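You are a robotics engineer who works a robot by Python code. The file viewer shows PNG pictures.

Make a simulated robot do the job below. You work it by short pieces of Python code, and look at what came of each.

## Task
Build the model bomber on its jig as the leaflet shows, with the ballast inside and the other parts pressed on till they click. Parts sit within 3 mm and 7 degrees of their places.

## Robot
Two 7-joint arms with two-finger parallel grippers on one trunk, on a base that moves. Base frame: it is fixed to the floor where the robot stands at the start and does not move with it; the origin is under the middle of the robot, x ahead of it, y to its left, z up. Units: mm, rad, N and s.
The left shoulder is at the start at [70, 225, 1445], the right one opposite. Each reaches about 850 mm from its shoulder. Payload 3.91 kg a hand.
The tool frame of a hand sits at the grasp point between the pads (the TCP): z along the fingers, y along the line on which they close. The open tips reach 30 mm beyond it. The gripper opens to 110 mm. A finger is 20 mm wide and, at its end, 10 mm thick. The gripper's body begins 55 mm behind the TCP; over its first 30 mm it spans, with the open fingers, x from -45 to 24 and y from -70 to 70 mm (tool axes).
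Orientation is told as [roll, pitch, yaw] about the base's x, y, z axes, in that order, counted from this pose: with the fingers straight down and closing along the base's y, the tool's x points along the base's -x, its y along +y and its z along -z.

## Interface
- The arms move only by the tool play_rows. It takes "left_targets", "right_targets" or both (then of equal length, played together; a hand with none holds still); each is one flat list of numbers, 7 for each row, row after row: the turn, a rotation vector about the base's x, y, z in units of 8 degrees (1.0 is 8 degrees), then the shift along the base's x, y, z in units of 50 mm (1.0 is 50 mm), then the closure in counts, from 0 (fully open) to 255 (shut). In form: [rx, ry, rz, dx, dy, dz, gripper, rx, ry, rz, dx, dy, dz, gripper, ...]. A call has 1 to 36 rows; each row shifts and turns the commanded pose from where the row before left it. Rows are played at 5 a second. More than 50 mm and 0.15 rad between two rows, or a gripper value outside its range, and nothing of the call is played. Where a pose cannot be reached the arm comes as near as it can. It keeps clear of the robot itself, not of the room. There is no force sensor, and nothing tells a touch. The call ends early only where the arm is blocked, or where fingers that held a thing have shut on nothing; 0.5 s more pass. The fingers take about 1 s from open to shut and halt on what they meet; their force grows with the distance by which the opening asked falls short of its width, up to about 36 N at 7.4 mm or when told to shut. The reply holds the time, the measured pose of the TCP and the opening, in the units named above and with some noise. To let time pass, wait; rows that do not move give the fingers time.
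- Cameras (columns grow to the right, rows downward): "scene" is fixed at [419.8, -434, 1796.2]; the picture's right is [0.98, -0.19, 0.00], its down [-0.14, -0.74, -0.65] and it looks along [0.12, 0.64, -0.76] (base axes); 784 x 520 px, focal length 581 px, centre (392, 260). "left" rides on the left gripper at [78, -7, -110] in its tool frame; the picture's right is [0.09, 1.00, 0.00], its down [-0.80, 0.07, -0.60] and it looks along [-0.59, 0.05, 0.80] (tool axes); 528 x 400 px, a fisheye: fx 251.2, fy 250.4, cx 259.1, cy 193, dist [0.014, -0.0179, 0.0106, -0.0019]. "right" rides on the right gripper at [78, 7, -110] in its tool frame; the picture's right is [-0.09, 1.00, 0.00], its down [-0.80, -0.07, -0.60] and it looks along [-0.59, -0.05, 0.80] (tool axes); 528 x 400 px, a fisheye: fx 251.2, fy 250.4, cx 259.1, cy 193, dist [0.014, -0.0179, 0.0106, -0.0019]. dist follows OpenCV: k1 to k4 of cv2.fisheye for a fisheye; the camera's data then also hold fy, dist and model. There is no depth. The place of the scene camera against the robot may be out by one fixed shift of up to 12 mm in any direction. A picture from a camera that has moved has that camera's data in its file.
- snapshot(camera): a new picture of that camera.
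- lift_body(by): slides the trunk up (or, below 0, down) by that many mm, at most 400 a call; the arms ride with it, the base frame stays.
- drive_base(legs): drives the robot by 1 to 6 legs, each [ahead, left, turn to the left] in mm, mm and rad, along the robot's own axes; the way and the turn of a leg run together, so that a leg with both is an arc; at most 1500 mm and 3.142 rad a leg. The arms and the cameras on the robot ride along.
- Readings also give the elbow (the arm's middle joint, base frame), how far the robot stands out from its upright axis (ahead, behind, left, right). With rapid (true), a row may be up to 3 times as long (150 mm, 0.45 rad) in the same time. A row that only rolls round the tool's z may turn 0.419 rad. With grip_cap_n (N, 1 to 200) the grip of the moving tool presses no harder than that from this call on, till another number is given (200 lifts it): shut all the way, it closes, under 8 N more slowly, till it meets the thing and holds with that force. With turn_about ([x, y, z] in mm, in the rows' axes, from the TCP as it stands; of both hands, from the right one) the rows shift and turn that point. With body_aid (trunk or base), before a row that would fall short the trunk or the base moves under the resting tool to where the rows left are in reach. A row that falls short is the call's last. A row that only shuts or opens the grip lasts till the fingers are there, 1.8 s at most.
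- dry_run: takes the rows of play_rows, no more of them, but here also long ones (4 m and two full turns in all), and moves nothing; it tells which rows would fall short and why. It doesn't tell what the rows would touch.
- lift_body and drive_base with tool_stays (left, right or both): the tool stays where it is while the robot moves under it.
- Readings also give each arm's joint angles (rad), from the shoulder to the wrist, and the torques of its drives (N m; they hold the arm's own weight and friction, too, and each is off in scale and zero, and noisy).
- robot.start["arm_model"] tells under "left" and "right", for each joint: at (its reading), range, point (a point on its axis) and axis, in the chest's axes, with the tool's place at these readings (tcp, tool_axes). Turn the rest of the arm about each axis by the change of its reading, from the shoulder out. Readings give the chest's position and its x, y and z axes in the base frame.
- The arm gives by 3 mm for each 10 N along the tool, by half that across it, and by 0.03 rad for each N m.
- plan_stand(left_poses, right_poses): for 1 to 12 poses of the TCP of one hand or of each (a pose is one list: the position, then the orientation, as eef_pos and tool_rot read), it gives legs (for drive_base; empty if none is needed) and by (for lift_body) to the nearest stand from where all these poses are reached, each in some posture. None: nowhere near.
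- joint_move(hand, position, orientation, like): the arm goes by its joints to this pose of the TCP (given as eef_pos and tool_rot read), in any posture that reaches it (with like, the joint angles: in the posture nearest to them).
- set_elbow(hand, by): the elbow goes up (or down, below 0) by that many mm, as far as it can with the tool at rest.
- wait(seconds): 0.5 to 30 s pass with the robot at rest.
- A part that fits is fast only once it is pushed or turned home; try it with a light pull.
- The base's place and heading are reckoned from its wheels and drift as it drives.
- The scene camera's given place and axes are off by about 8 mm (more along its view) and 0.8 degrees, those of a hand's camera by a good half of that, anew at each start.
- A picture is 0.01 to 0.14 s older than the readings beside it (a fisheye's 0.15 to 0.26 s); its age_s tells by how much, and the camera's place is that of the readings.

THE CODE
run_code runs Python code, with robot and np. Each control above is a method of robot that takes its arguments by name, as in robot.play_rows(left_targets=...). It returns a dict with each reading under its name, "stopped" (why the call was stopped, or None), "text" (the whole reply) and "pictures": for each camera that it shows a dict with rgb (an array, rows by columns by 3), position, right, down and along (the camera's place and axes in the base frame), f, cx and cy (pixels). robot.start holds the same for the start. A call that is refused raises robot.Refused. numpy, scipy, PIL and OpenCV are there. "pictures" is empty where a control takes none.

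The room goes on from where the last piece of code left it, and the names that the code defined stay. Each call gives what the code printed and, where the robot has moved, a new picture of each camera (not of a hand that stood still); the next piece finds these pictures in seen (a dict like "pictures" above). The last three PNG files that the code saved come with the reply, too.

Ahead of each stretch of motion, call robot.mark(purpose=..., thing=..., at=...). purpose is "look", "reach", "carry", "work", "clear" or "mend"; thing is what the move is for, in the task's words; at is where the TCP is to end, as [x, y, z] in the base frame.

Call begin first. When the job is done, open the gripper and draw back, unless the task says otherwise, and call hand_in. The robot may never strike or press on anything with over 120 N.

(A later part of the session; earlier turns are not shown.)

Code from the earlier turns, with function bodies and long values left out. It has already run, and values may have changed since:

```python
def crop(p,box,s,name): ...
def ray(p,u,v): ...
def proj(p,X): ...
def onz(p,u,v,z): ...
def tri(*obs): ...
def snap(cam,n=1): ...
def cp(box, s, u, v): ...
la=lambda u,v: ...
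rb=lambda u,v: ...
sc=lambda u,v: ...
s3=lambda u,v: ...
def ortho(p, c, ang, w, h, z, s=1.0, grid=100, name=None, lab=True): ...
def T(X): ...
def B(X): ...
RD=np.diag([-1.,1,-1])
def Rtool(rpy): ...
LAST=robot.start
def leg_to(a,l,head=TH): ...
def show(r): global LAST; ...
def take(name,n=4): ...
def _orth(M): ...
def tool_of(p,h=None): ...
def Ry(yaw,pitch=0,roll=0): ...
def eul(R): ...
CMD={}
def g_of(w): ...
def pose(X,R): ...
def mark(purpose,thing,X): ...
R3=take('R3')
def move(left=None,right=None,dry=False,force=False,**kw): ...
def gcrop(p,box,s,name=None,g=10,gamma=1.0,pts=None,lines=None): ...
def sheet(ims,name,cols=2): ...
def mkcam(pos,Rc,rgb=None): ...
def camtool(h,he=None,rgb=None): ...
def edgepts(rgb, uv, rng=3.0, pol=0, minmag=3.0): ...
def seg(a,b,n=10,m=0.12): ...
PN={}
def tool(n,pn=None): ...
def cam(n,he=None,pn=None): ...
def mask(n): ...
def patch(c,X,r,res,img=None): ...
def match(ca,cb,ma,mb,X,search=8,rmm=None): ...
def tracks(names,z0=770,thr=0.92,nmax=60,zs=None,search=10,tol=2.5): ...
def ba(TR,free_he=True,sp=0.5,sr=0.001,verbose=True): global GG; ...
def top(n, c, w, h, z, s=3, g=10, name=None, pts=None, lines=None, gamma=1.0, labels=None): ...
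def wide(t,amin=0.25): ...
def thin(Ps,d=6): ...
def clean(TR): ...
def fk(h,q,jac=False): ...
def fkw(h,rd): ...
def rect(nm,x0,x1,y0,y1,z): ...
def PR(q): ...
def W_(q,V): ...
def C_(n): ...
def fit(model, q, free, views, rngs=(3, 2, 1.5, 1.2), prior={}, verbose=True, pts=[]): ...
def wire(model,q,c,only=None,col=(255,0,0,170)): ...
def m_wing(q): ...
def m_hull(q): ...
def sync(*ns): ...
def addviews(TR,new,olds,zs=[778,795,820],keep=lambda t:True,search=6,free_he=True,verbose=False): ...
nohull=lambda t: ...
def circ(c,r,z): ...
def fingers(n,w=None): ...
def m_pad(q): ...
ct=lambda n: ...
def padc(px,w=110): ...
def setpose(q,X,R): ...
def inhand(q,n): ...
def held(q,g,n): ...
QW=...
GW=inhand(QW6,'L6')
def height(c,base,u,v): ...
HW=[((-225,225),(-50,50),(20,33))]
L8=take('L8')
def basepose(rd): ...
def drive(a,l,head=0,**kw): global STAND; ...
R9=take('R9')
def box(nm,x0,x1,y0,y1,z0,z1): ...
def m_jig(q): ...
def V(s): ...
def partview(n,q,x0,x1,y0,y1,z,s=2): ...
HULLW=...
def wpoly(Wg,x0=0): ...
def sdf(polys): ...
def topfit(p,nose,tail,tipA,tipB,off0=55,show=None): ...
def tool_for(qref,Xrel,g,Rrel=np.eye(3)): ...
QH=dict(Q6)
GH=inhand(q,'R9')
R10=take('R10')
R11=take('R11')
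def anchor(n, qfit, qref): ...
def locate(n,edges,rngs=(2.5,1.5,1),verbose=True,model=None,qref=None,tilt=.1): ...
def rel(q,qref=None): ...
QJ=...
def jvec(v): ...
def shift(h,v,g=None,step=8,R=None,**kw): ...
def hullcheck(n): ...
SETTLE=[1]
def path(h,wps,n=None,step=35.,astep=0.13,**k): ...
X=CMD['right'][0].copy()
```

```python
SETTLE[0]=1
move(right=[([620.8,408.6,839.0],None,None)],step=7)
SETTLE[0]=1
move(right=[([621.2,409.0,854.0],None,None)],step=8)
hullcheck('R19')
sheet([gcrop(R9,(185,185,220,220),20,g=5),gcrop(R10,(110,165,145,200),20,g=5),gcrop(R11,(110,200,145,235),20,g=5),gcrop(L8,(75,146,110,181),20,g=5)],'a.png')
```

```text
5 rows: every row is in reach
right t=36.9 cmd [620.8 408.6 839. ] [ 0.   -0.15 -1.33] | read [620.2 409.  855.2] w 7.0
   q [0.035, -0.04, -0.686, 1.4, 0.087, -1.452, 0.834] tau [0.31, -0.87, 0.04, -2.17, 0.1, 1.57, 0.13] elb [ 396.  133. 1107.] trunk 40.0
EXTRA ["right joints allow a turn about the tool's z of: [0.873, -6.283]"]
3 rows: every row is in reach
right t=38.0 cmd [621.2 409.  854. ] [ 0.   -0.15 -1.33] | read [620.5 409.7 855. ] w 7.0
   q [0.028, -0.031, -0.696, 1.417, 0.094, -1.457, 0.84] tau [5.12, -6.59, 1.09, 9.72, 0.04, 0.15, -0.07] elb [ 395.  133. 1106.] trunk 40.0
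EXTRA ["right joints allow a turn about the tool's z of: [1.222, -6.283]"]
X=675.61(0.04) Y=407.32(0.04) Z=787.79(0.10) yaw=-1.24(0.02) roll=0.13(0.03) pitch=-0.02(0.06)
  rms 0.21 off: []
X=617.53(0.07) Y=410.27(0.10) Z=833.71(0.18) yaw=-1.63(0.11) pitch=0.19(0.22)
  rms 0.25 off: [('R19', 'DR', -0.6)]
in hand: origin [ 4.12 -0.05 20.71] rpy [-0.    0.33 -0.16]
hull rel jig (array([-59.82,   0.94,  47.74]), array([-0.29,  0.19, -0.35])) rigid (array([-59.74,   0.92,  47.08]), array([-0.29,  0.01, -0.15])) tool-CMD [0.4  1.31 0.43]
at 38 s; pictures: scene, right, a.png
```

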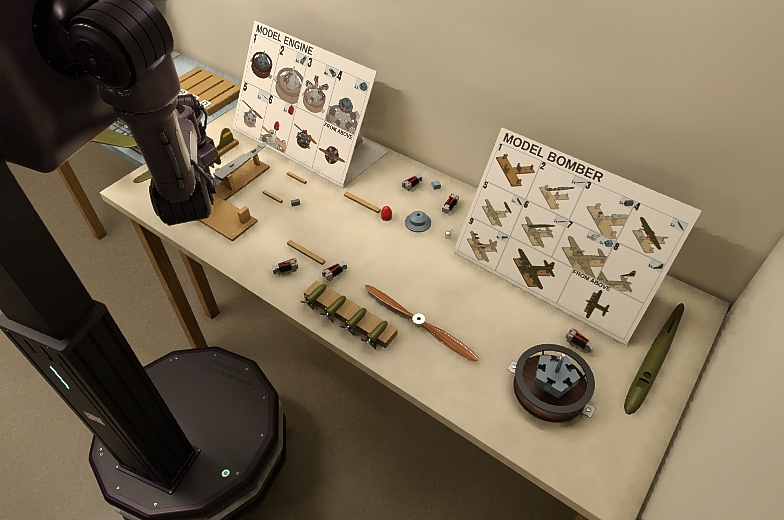

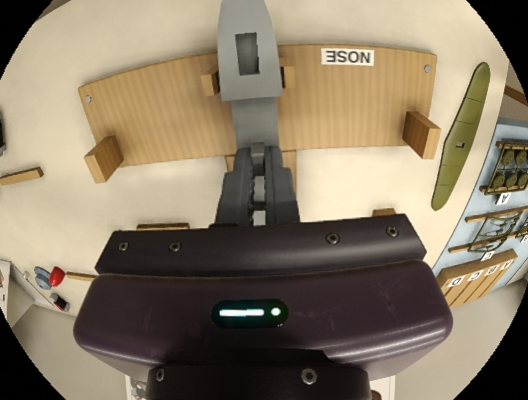

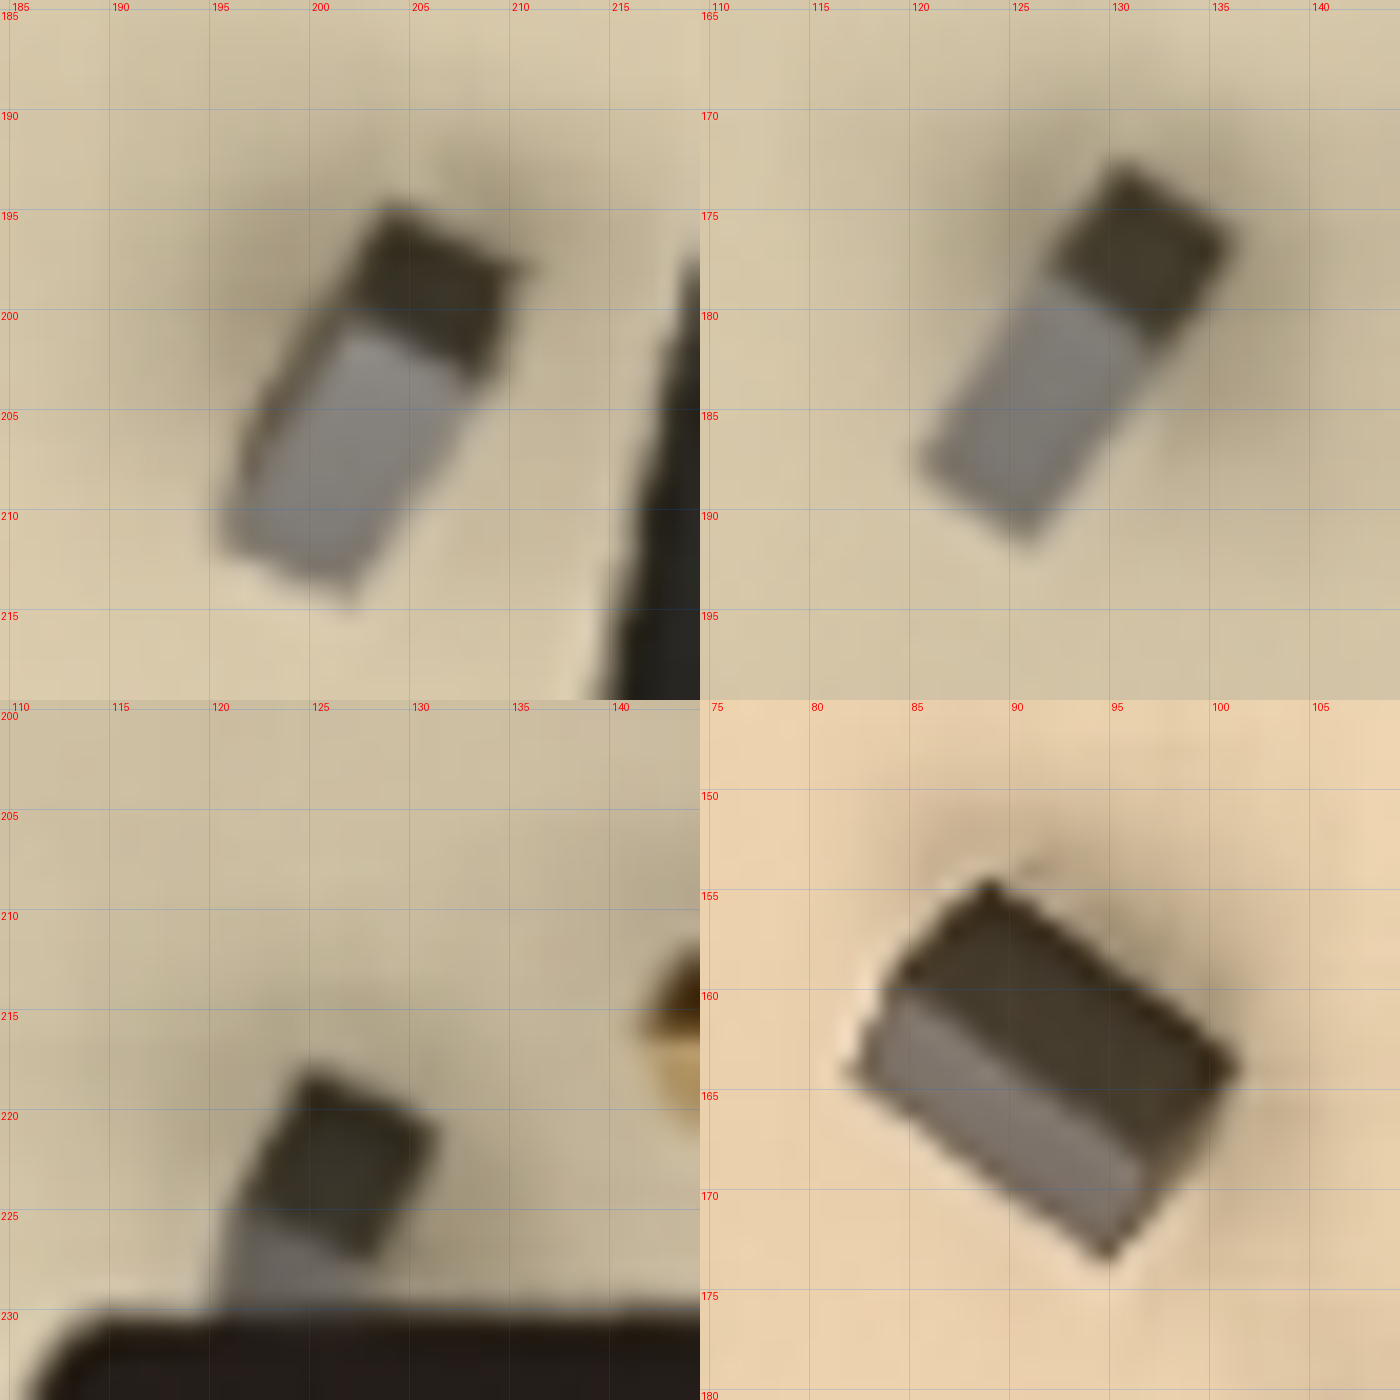

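```python
ZT=QJ['Z']-8
def m_box(q): return box('K',-q['kl']/2,q['kl']/2,-q['kw']/2,q['kw']/2,0,q['kh'])
QB=dict(X=738,Y=228,Z=ZT,roll=0,pitch=0,yaw=-35,kl=22,kw=10,kh=15)
bs=[(n,V(s),u,v) for n,s,u,v in [('R9','-kl/2,-kw/2,0',204,194.3),('R9','-kl/2,kw/2,0',211,197.6),('R9','-kl/2,-kw/2,kh',202,200.4),('R9','-kl/2,kw/2,kh',209.5,204),('R9','kl/2,-kw/2,kh',195.3,211.7),('R9','kl/2,kw/2,kh',202.3,214.8),
('R10','-kl/2,-kw/2,0',130.6,172.2),('R10','-kl/2,kw/2,0',136.6,176.5),('R10','-kl/2,-kw/2,kh',126.5,178),('R10','-kl/2,kw/2,kh',132.7,182.3),('R10','kl/2,-kw/2,kh',120.2,187.8),('R10','kl/2,kw/2,kh',126,192),
('R11','-kl/2,-kw/2,0',124.7,217.4),('R11','-kl/2,kw/2,0',131.7,221),('R11','-kl/2,-kw/2,kh',121,224.6),('R11','-kl/2,kw/2,kh',128.2,228)]]
QB=fit(m_box,QB,'X Y yaw kl kw kh',[],rngs=(1,),pts=bs)
QHJ=setpose(QH,PR(QJ)[0]+jvec([-59.9,0.5,47.7]),PR(QJ)[1])
Xb=np.array([QB['X'],QB['Y'],ZT+QB['kh']+30+14]);Rb=Ry(QB['yaw'])
X=CMD['right'][0].copy()
mark('clear','lower fuselage half',X+[0,0,35])
SETTLE[0]=0
move(right=[(None,None,g_of(26))],quiet=True)
mark('reach','ballast',Xb-[0,0,20])
SETTLE[0]=1
move(right=[(X+[0,0,32],None,None),(X+[40,-70,32],Ry(-14),None),(Xb+[-8,12,16],Rb,None),(Xb,None,None)])
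R20=take('R20')
```

```text
X=731.93(0.36) Y=223.39(0.34) yaw=-36.63(1.13) kl=21.10(0.58) kw=10.03(0.37) kh=13.51(0.47)
  pts [[-0.5, 0.1], [-0.5, 0.2], [-0.4, 0.6], [-0.7, 0.5], [-0.3, 0.1], [-0.3, 0.3], [0.4, -0.3], [0.5, -0.2], [0.2, -0.3], [0.3, -0.0], [0.4, -0.3], [0.7, -0.1], [0.4, -0.0], [0.3, -0.5], [0.1, 0.1], [-0.0, -0.1]]
1 rows: every row is in reach
EXTRA ["right joints allow a turn about the tool's z of: [1.222, -6.283]"]
9 rows: every row is in reach
right t=40.9 cmd [731.9 223.4 835.5] [  0.     0.   -36.63] | read [731.5 224.8 834.5] w 25.8
   q [-0.003, -0.031, -0.112, 1.403, 0.168, -1.396, 0.801] tau [6.21, -0.93, -0.05, 10.57, 0.17, -0.02, 0.07] elb [ 392.  120. 1106.] trunk 40.0
EXTRA ["right joints allow a turn about the tool's z of: [1.222, -6.283]"]
at 41 s; pictures: scene, right
```

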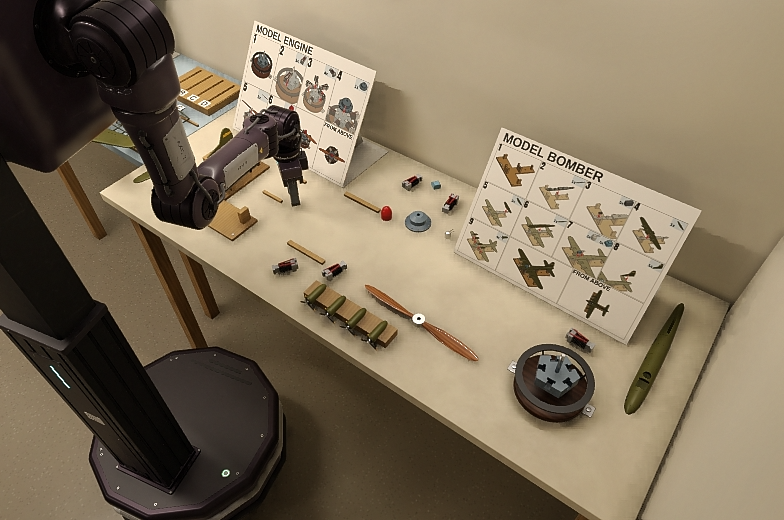

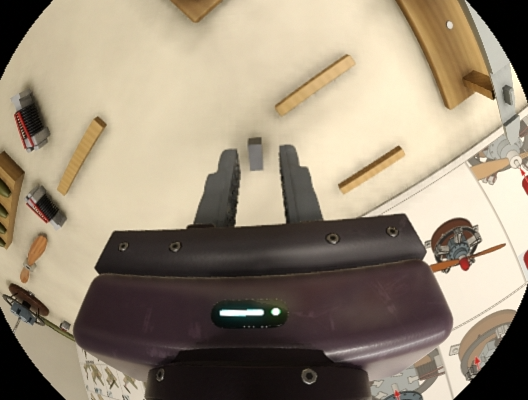

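```python
PN0=np.array([1.3,0.7,-0.7,0,0,0]);PN['R20']=PN0.copy()
QB=fit(m_box,QB,'X Y yaw kl kw kh',[('R20','K0f K1f K1b K1r K1l')],rngs=(3,2,1))
q=fit(m_hull,held(QH,GH,'R11'),'pd',[('R11','Qb')],rngs=(1.2,1))
sheet([gcrop(R20,(225,120,285,180),12,g=5,lines=wire(m_box,QB,'R20')),gcrop(R3,(30,66,66,102),20,g=5,gamma=.6),gcrop(R20,(400,0,528,130),5.5,g=0,lines=wire(m_jig,QJ,'R20')+wire(m_hull,QHJ,'R20'))],'a.png')
X,R=tool('R20');print(X-CMD['right'][0],eul(R))
```

```text
X=733.26(0.16) Y=221.74(0.15) yaw=-38.11(1.07) kl=23.90(0.23) kw=14.34(0.33) kh=8.88(0.38)
  rms 0.28 off: []
pd=9.36(20.00)
[-0.577  0.29  -2.788] [  0.228   0.134 -36.924]
at 41 s; pictures: a.png
```

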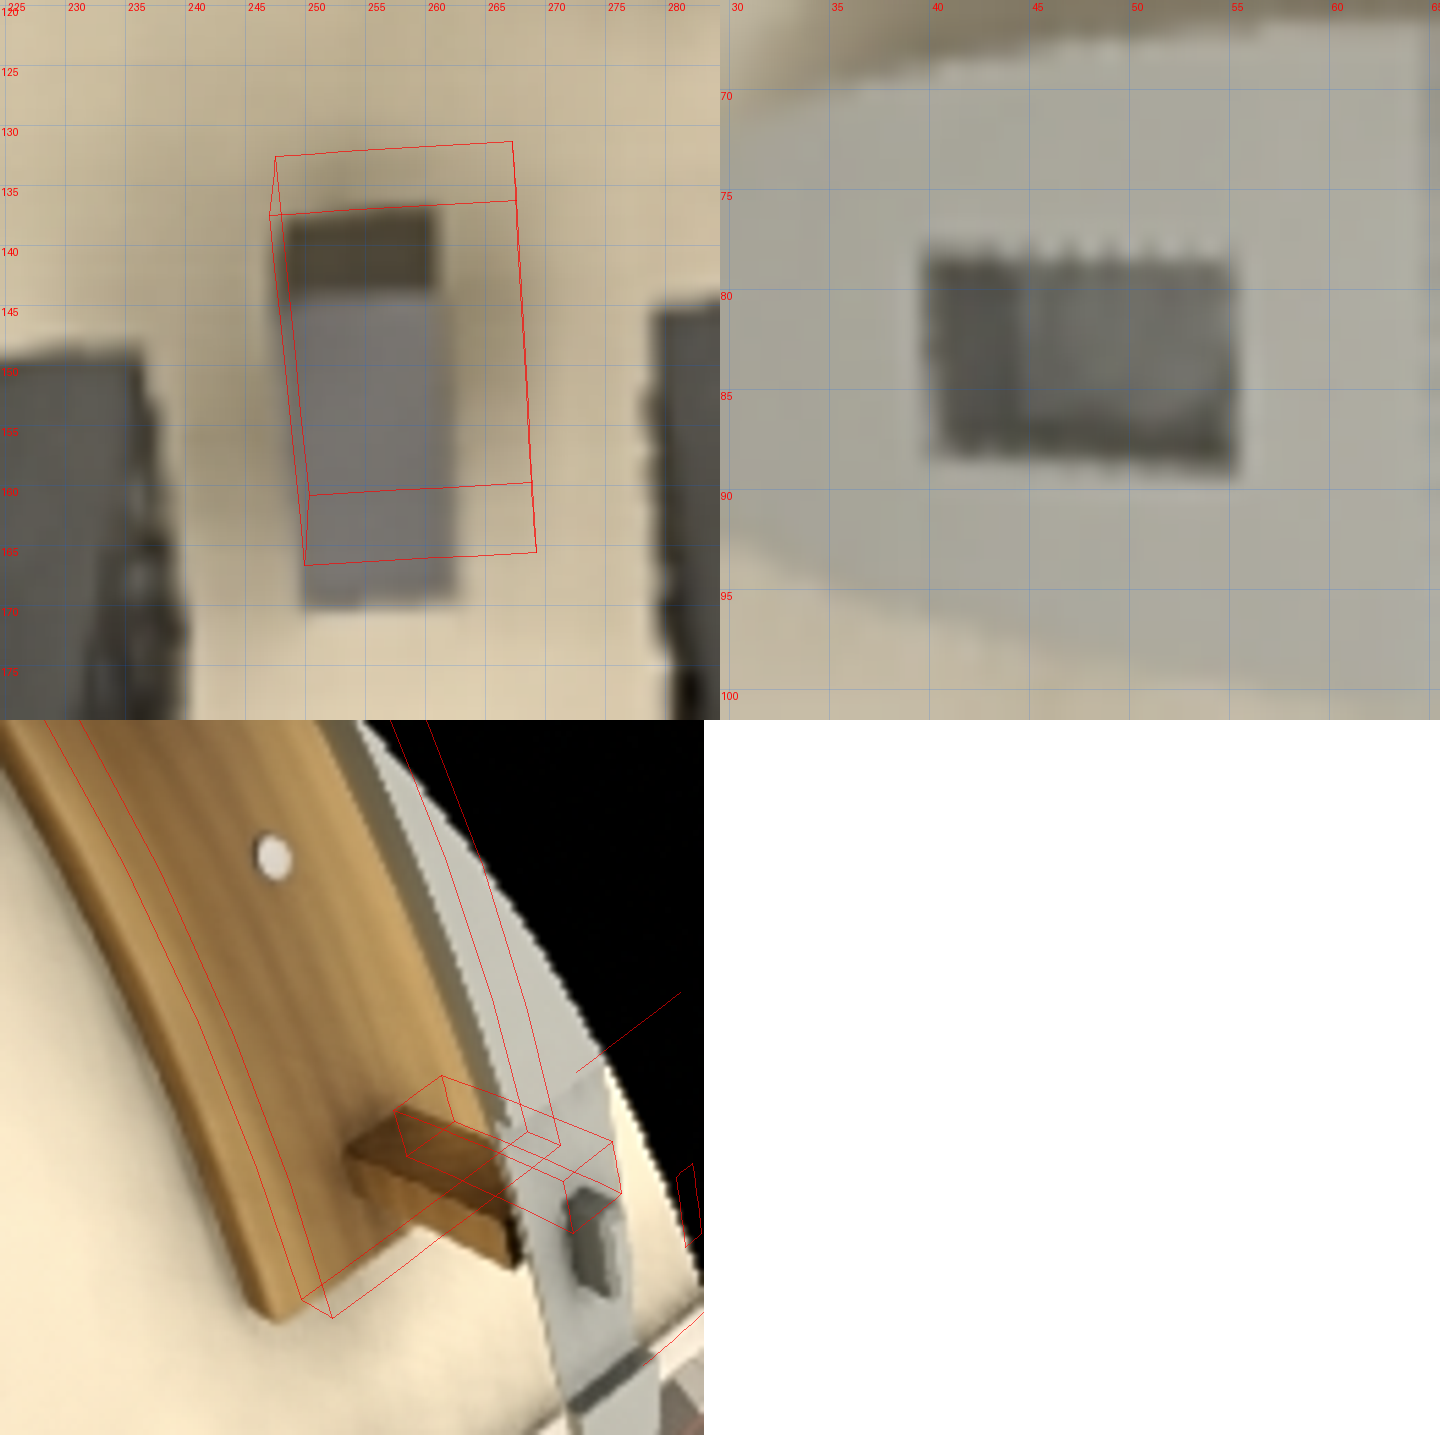

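```python
QB.update(X=731.93,Y=223.39,yaw=-36.6,kl=21.3,kw=10,kh=13.7)
SETTLE[0]=0
move(right=[(CMD['right'][0]+[0.3,-0.5,-17.3],None,g_of(20))],step=10)
SETTLE[0]=1
move(right=[(None,None,255)])
R21=take('R21');PN['R21']=PN0.copy()
gcrop(R21,(225,120,295,200),14,'a.png',g=5,gamma=.7,lines=wire(m_box,QB,'R21'))
```

```text
3 rows: every row is in reach
right t=41.9 cmd [732.2 222.9 818.2] [  0.     0.   -36.63] | read [730.5 224.5 818.5] w 19.8
   q [0.014, -0.038, -0.103, 1.34, 0.162, -1.353, 0.799] tau [6.29, -1.41, 0.51, 10.35, 0.14, -0.02, 0.03] elb [ 396.  124. 1105.] trunk 40.0
EXTRA ["right joints allow a turn about the tool's z of: [1.047, -6.283]"]
1 rows: every row is in reach
right t=42.9 cmd [732.2 222.9 818.2] [  0.     0.   -36.63] | read [730.9 224.5 819. ] w 8.9
   q [0.016, -0.037, -0.103, 1.339, 0.162, -1.354, 0.799] tau [6.04, -1.28, 0.44, 9.33, 0.19, -0.05, 0.02] elb [ 399.  124. 1102.] trunk 40.0
EXTRA ["right joints allow a turn about the tool's z of: [1.047, -6.283]"]
at 43 s; pictures: scene, right, a.png
```

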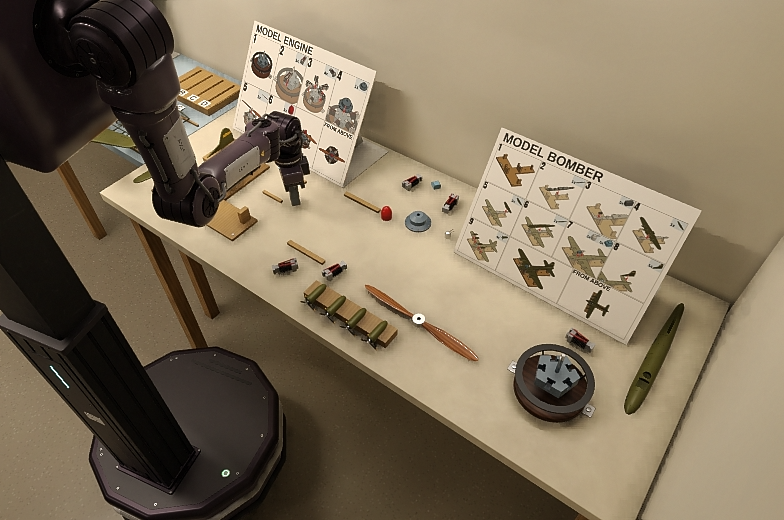

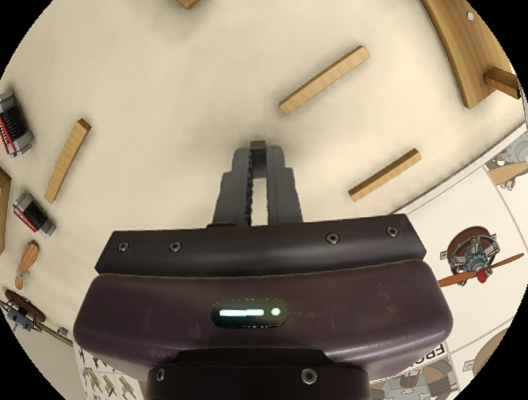

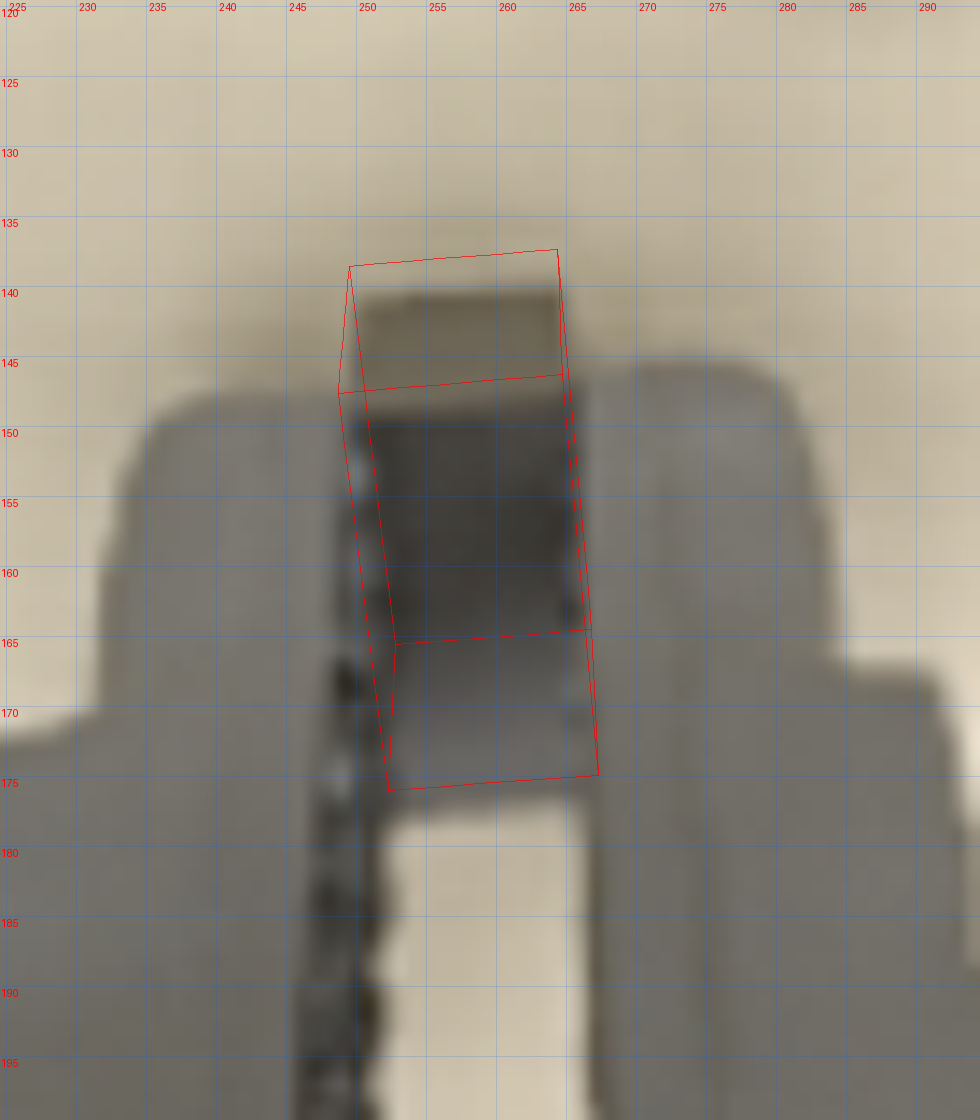

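```python
X,R=tool('R21');print(X-CMD['right'][0],X-fkw('right',LAST)[0])
PN['R21'][2]+=0.5*((fkw('right',LAST)[0][2]-1.2)-X[2])
X,R=tool('R21')
q=setpose(QB,[QB['X']+1.2,QB['Y']-.8,ZT],R@RD)
q=fit(m_box,q,'X Y kl kh',[('R21','K0f K1f K1b Kvfl:0,.5 Kvfr:0,.5')],rngs=(2,1.5,1));GB=inhand(q,'R21');QB=q
GB[0][1]=0
Xp,Rp_=tool_for(QHJ,(-65,0,5),GB);print(Xp)
X=CMD['right'][0].copy()
mark('carry','ballast',tool_for(QHJ,(-65,0,-7),GB)[0])
SETTLE[0]=3
move(right=[(X+[0,0,35],None,None),(X+[-50,40,72],Ry(-27),None),(Xp+[8,-14,12],Rp_,None),(Xp,None,None)])
R22=take('R22');R22['held']=[((-12,12),(-6,6),(25,42))]
locate('R22','A1f:0,.4 A1f:.6,1 A1b:.1,.3 A1b:.7,.88 A1r:0,.6 A1l:0,.6 WR0l WR1l WR1f WR0f WRvbl WR1r WR1b WL0r WL1r WLvbr WL1f WL1l WL1b WL0f',rngs=(3,2,1))
gcrop(R22,(205,70,315,230),8,'a.png',gamma=.8,lines=wire(m_hull,QHJ,'R22')+wire(m_box,held(QB,GB,'R22'),'R22',col=(0,255,0,170)))
print(rel(held(QB,GB,'R22'),QHJ))
```

```text
[ 0.378  0.4   -0.763] [ 1.525 -1.694 -1.765]
X=733.85(0.13) Y=222.00(0.12) kl=22.24(0.20) kh=12.34(0.30)
  rms 0.18 off: []
in hand: origin [-1.82 -0.27 39.73] rpy [-0.  0. -0.]
[550.64  411.318 878.396]
10 rows: every row is in reach
right t=45.6 cmd [550.6 411.3 878.4] [ 0.    0.   -1.28] | read [551.7 412.4 879. ] w 8.9
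   q [-0.059, 0.063, -0.876, 1.616, 0.185, -1.529, 0.929] tau [4.02, -6.26, 0.75, 10.24, 0.14, -0.11, 0.07] elb [ 374.  102. 1107.] trunk 40.0
EXTRA ["right joints allow a turn about the tool's z of: [2.269, -6.283]"]
X=677.51(0.09) Y=406.75(0.07) Z=786.15(0.20) yaw=-1.31(0.07) roll=-0.05(0.09) pitch=0.37(0.15)
  rms 0.30 off: [('R22', 'A1f', -0.48), ('R22', 'A1f', -0.5), ('R22', 'A1b', 0.44)]
(array([-63.69,   2.03,   4.37]), array([-0.21, -0.23, -0.11]))
at 46 s; pictures: scene, right, a.png
```

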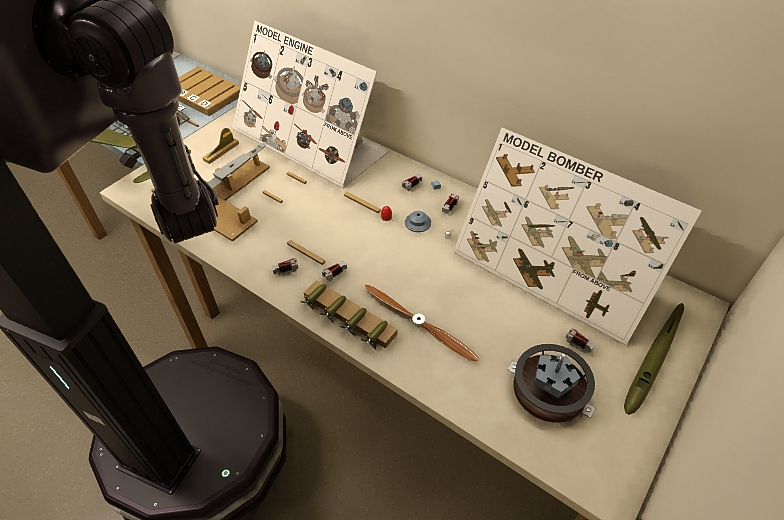

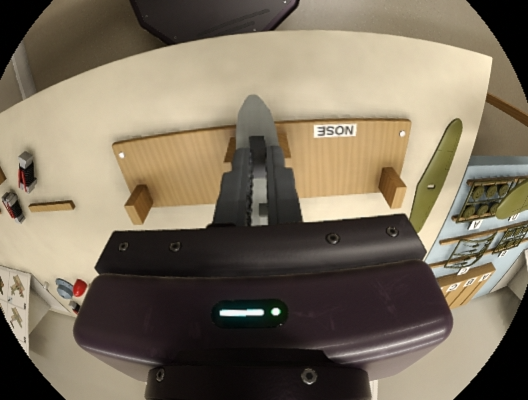

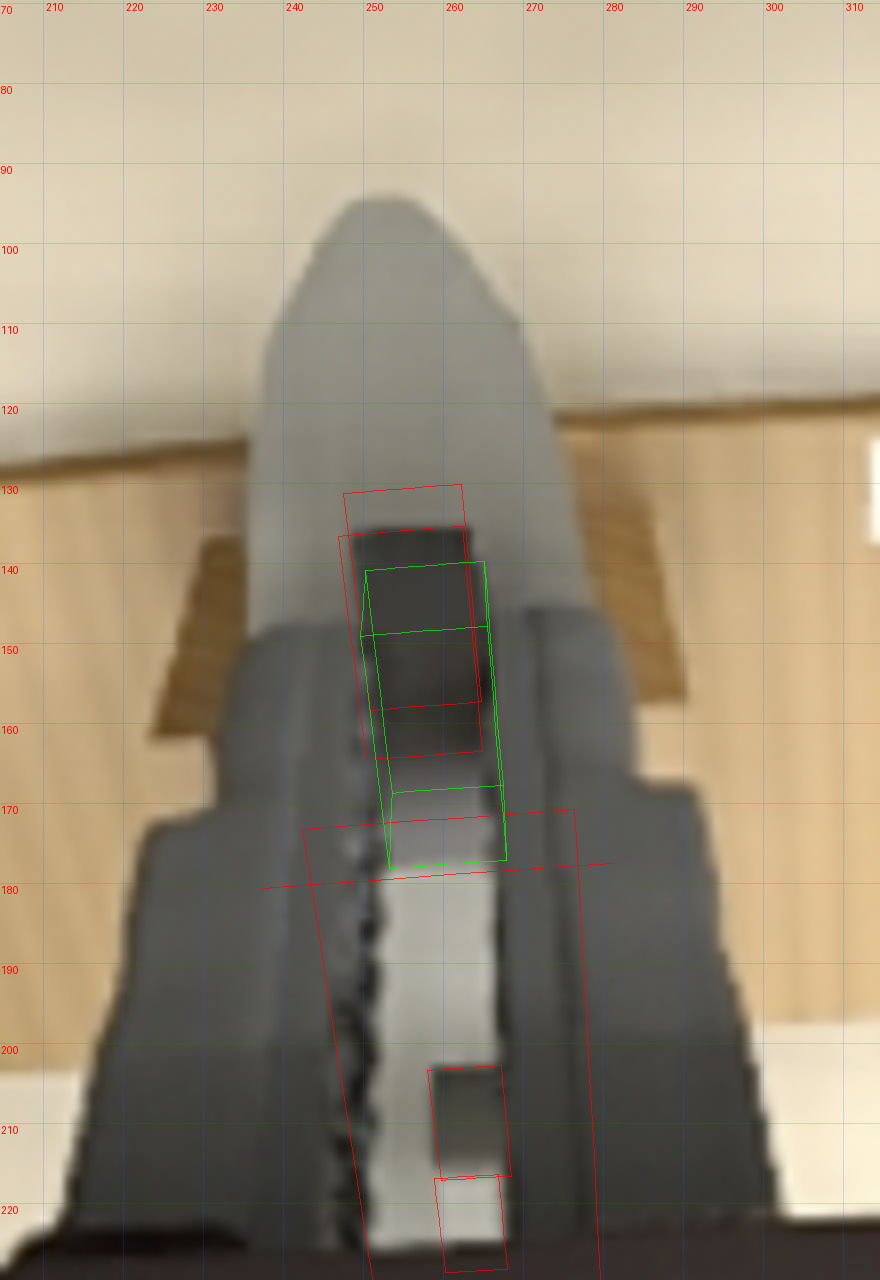

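```python
X=CMD['right'][0].copy()
SETTLE[0]=3
move(right=[(X+jvec([-1.2,-1.0,-1]),None,None),(X+jvec([-1.2,-1.0,-11.4]),None,None)],step=2.5)
EJF='A0f:0,.4 A0f:.6,1 A1b:.1,.3 A1b:.7,.88 A1r:0,.6 A1l:0,.6 WR0l WR1l WR1f WR0f WRvbl WR1r WR1b WL0r WL1r WLvbr WL1f WL1l WL1b WL0f'.replace('A0f:0,.4','A0f:0,.4-').replace('A0f:.6,1','A0f:.6,1-')
R23=take('R23');locate('R23',EJF,rngs=(3,2,1))
gcrop(R23,(205,70,315,230),6,'a.png',gamma=.8,lines=wire(m_hull,QHJ,'R23')+wire(m_box,held(QB,GB,'R23'),'R23',col=(0,255,0,170)))
print(rel(held(QB,GB,'R23'),QHJ))
```

```text
6 rows: every row is in reach
right t=47.5 cmd [549.4 410.3 867. ] [ 0.    0.   -1.28] | read [549.6 411.4 869.1] w 8.9
   q [-0.066, 0.063, -0.874, 1.592, 0.185, -1.499, 0.927] tau [3.13, -4.77, 0.4, 9.65, 0.13, -0.25, 0.02] elb [ 371.  103. 1108.] trunk 40.0
EXTRA ["right joints allow a turn about the tool's z of: [2.094, -6.283]"]
X=676.03(0.09) Y=406.16(0.08) Z=787.35(0.19) yaw=-1.40(0.09) roll=-0.06(0.11) pitch=0.26(0.14)
  rms 0.39 off: [('R23', 'A0f', -0.71), ('R23', 'A0f', -0.75), ('R23', 'A1b', 0.48), ('R23', 'WRvbl', -0.39), ('R23', 'WR1b', 0.73), ('R23', 'WL1b', 0.73)]
(array([-66.16,   0.23,  -6.  ]), array([-0.06, -0.28, -0.11]))
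at 48 s; pictures: scene, right, a.png
```

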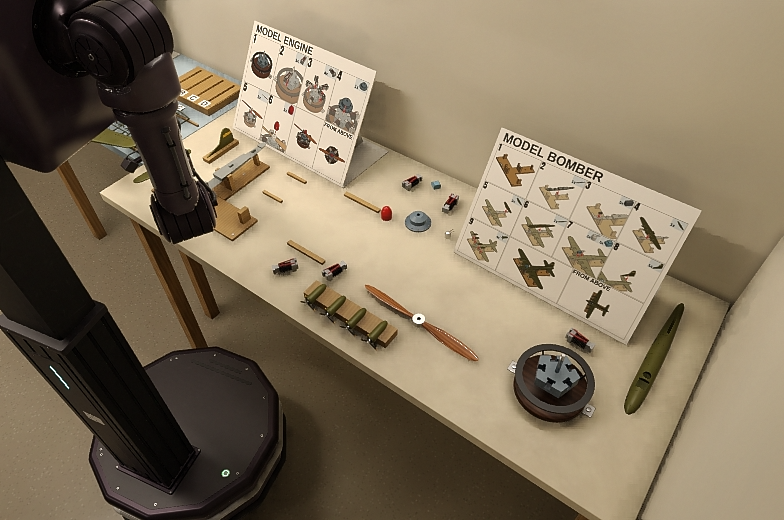

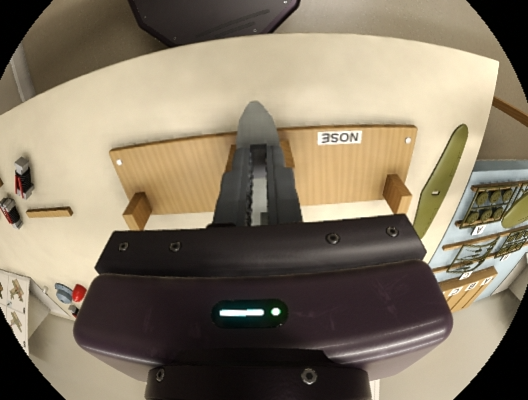

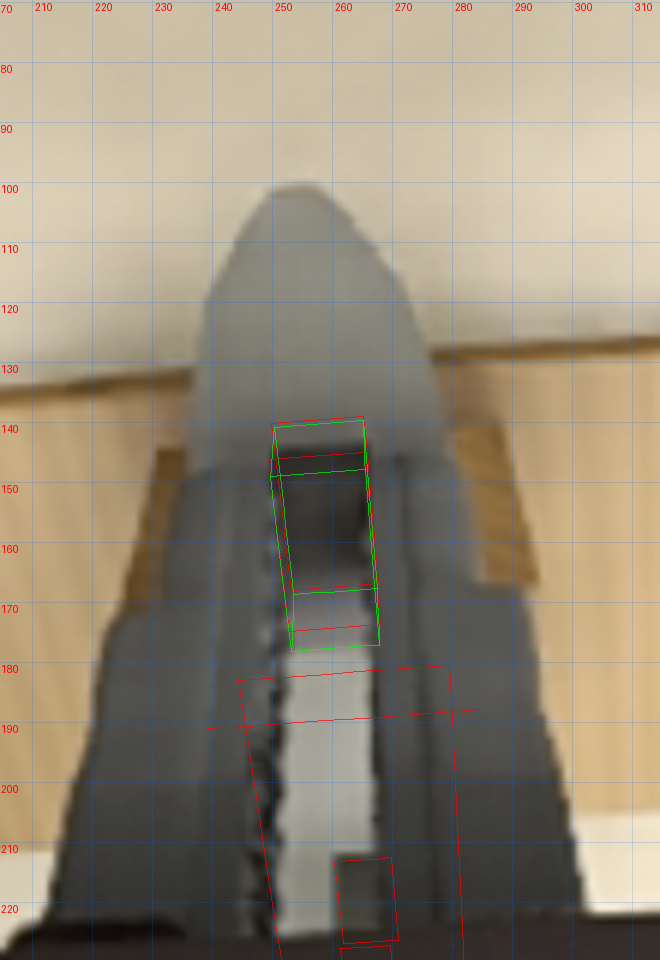

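```python
L10=take('L10');L10['held']=HW;PN['L10']=PN0.copy();sync('L10')
EW='Bf:.85,1 Bb:.85,1 Br:.6,1 Hf Hb Hr Hl Gl T0f T1f T1r:0,.3 T1l:0,.25 E1b E1r F1l F1f E2l F2l E0l T2f'
q=fit(m_wing,held(QW,GW,'L10'),'X Y Z yaw roll pitch',[('L10',EW)],rngs=(2,1.2,1.0,),prior=dict(roll=.5,pitch=.3));GW=inhand(q,'L10')
X=CMD['right'][0].copy()
mark('clear','ballast',[560,215,915])
SETTLE[0]=0
move(right=[(None,None,g_of(24))],quiet=True)
move(right=[(X+[0,0,28],None,None),(X+[2,-50,44],None,None),([560,215,915],None,None)])
Xw,Rw=tool_for(QHJ,(0,0.5,22),GW);print(Xw,eul(Rw))
mark('carry','wing',tool_for(QHJ,(0,0,9),GW)[0])
SETTLE[0]=3
move(left=[(Xw+[-3,18,16],Rw,None),(Xw,None,None)])
L11=take('L11');L11['held']=HW;PN['L11']=PN0.copy();R24=take('R24');PN['R24']=PN0.copy()
gcrop(L11,(0,0,528,260),2.9,'a.png',gamma=.8,g=20,lines=wire(m_hull,QHJ,'L11')+wire(m_jig,QJ,'L11',col=(0,0,255,150)))
```

```text
sync left [ 1.76 -0.63 -1.19] [-0.08  0.04 -0.01]
X=540.75(0.06) Y=826.00(0.06) Z=891.23(0.12) yaw=11.69(0.07) roll=-0.45(0.14) pitch=0.70(0.20)
  rms 0.38 off: [('L10', 'T0f', 0.37), ('L10', 'T1f', -0.61), ('L10', 'T1l', -0.86), ('L10', 'F1f', 0.62), ('L10', 'E2l', -0.5), ('L10', 'F2l', 0.55), ('L10', 'T2f', 0.38)]
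in hand: origin [-0.47 -0.01 21.14] rpy [ -0.35   0.63 -89.8 ]
1 rows: every row is in reach
EXTRA ["right joints allow a turn about the tool's z of: [2.094, -6.283]"]
8 rows: every row is in reach
right t=50.4 cmd [560. 215. 915.] [ 0.    0.   -1.28] | read [560.5 215.8 915.8] w 23.9
   q [-0.545, 0.19, -0.311, 2.096, 0.108, -1.522, 0.49] tau [0.92, 0.2, 0.52, 9.97, 0.2, -0.14, 0.07] elb [ 254.   28. 1144.] trunk 40.0
EXTRA ["right joints allow a turn about the tool's z of: [3.491, -4.538]"]
[617.193 409.731 876.807] [-0.63  -0.354 88.524]
14 rows: every row is in reach
left t=54.6 cmd [617.2 409.7 876.8] [-0.63 -0.35 88.52] | read [613.7 409.9 880.1] w 79.4
   q [-0.033, -0.021, -0.721, 1.545, 0.791, -1.504, 1.265] tau [5.54, -5.93, -0.51, 8.88, -0.08, -0.05, -0.15] elb [ 292.  527. 1108.] trunk 40.0
EXTRA ["left joints allow a turn about the tool's z of: [6.283, -0.873]"]
at 55 s; pictures: scene, right, left, a.png
```

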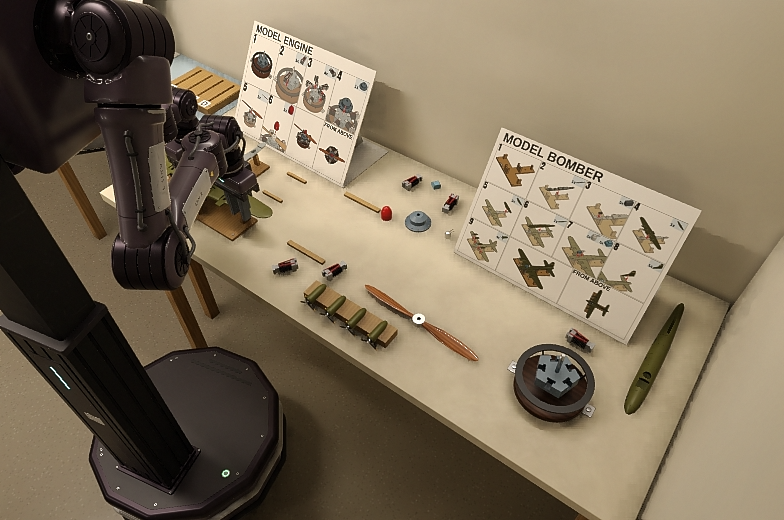

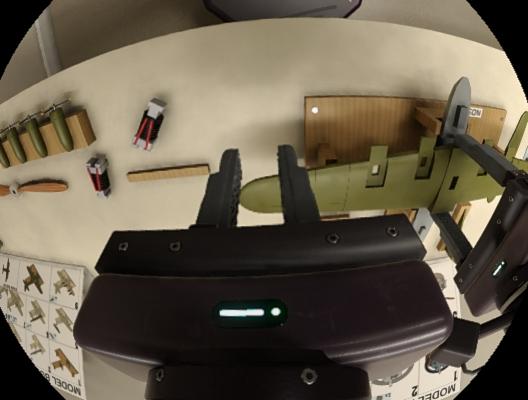

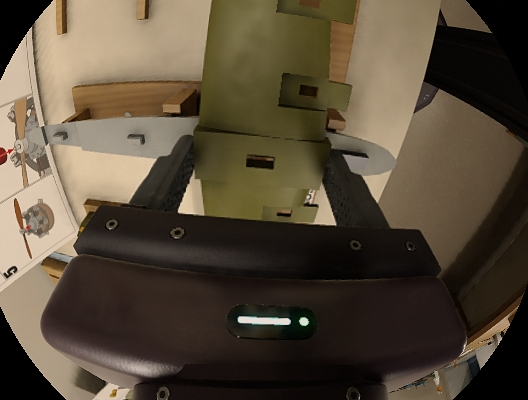

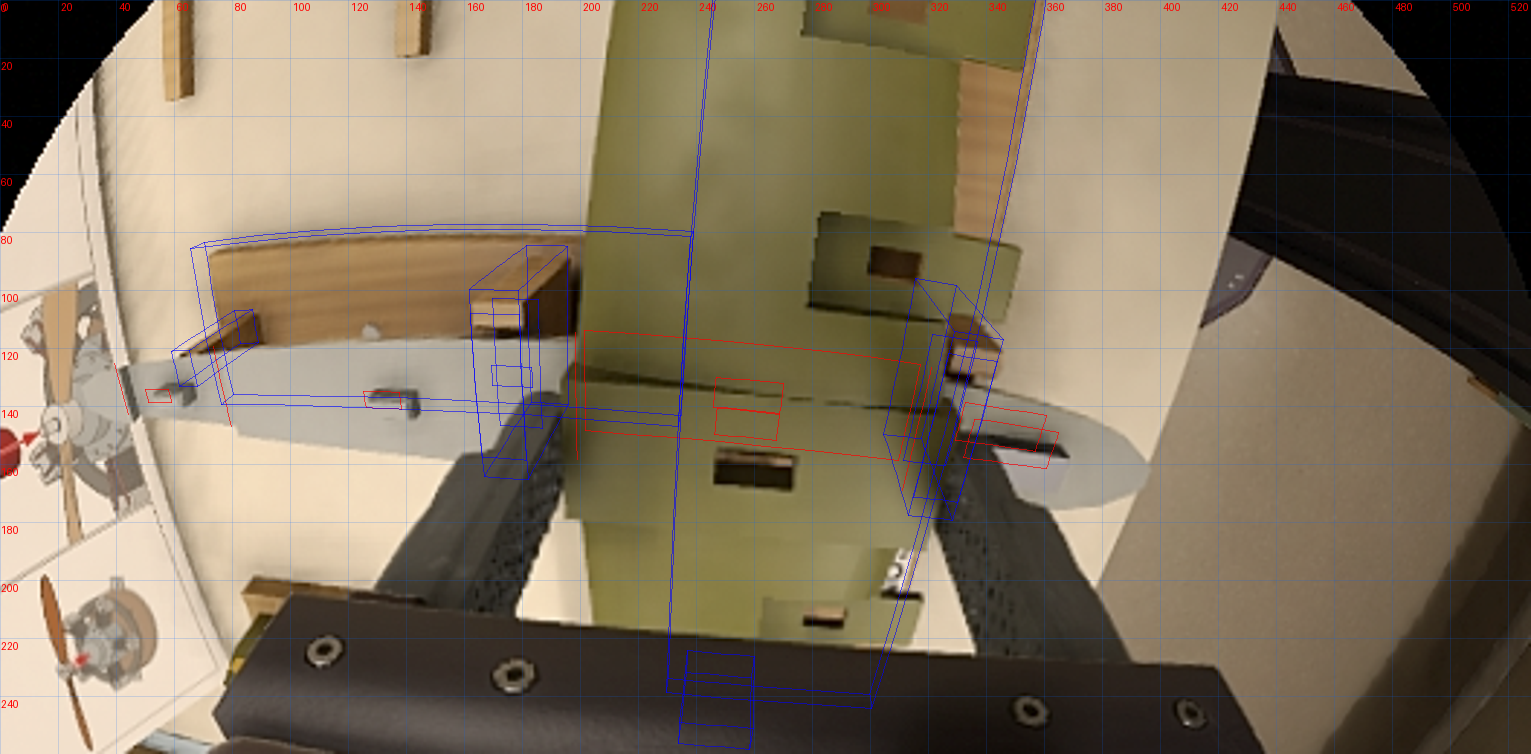

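```python
HX=[-104,-98,-88,-75,-58,-40.3,40.3,70,100,122,144,188,200]
for i,x in enumerate(HX): QHJ['o%d'%i]=float(np.interp(x,HULLW[:,0],HULLW[:,1]))
def m_hull2(q):
    M=m_hull(q)
    for i in range(len(HX)-1):
        if i in(5,10): continue
        for s,sn in((-1,'r'),(1,'l')): M['O%d%s'%(i,sn)]=((HX[i],s*q['o%d'%i],0),(HX[i+1],s*q['o%d'%(i+1)],0))
    M.update(box('K',-76,-54,-5,5,0,q.get('kt',6)))
    M.update(rect('N',q['mx']-6,q['mx']+6,-3,3,0));M.update(rect('R',q['sx']-6,q['sx']+6,-3,3,-q.get('gd',4)))
    M['GR0']=((q['g1'],-7,-q.get('gd',4)),(q['g1'],7,-q.get('gd',4)))
    return M
QHJ.update(kt=6,gd=4,pd=7)
def m_asm(q):
    M=m_jig(QJ);Xr,Rr=PR(QJ)
    for pre,mod,qq in ASM:
        X,R=PR(qq())
        for k,e in mod(qq()).items(): M[pre+k]=(np.array(e)@R.T+X-Xr)@Rr
    return M
ASM=[('h',m_hull2,lambda:QHJ)]
def locA(n,edges,**k):
    M=m_asm(None);locate(n,edges,model=lambda q:M,**k)
EL11='B0r:.25,.95 B1b:0,.4 M0r M1r M1b:0,.2 Mvfr Mvbr A1f:.1,.25 F1r:0,.9 F1f:0,.2 Fvfr Tvbr:0,.7 T0r hO6r:.2,1 hO7r hO8r hO9r hO7l:.3,1 hO8l hO9l'
locA('L11',EL11,rngs=(3.5,2.5,1.5,1))
ER24='A1r:0,.6 A0f:0,.38- F0r Fvfr Fvbr F1r A1l:0,.5 WR0f'
locA('R24',ER24,rngs=(2.5,1.5,1))
for n in('L11','R24'): print(n,PN[n][:3],np.degrees(PN[n][3:]))
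print('wing rel hull',rel(held(QW,GW,'L11'),QHJ))
sheet([gcrop(L11,(30,70,210,170),8,gamma=.8,lines=wire(m_asm,QJ,'L11')),gcrop(L11,(300,95,410,185),8,gamma=.8,lines=wire(m_asm,QJ,'L11'))],'a.png',1)
gcrop(R24,(290,70,528,250),6,'b.png',gamma=.7,g=0,lines=wire(m_asm,QJ,'R24')+wire(m_wing,held(QW,GW,'L11'),'R24',col=(0,255,255,170)))
```

```text
X=675.78(0.09) Y=410.55(0.09) Z=787.07(0.18) yaw=-1.66(0.05) roll=0.83(0.13) pitch=-0.26(0.10)
  rms 0.41 off: [('L11', 'M1r', 0.67), ('L11', 'Mvbr', 0.37), ('L11', 'A1f', -0.73), ('L11', 'F1f', 0.63), ('L11', 'Fvfr', 0.67), ('L11', 'hO9r', -0.87)]
X=675.96(0.20) Y=406.58(0.35) Z=787.96(0.34) yaw=-1.35(0.15) roll=-0.17(0.09) pitch=-0.01(0.10)
  rms 0.33 off: [('R24', 'A0f', -0.53), ('R24', 'WR0f', 0.37)]
L11 [ 1.978 -1.652 -0.807] [-0.822  0.276  0.378]
R24 [ 1.598  0.889 -2.552] [0.168 0.001 0.071]
wing rel hull (array([-1.53, -1.  , 23.2 ]), array([-0.89,  0.3 ,  0.48]))
at 55 s; pictures: a.png, b.png
```

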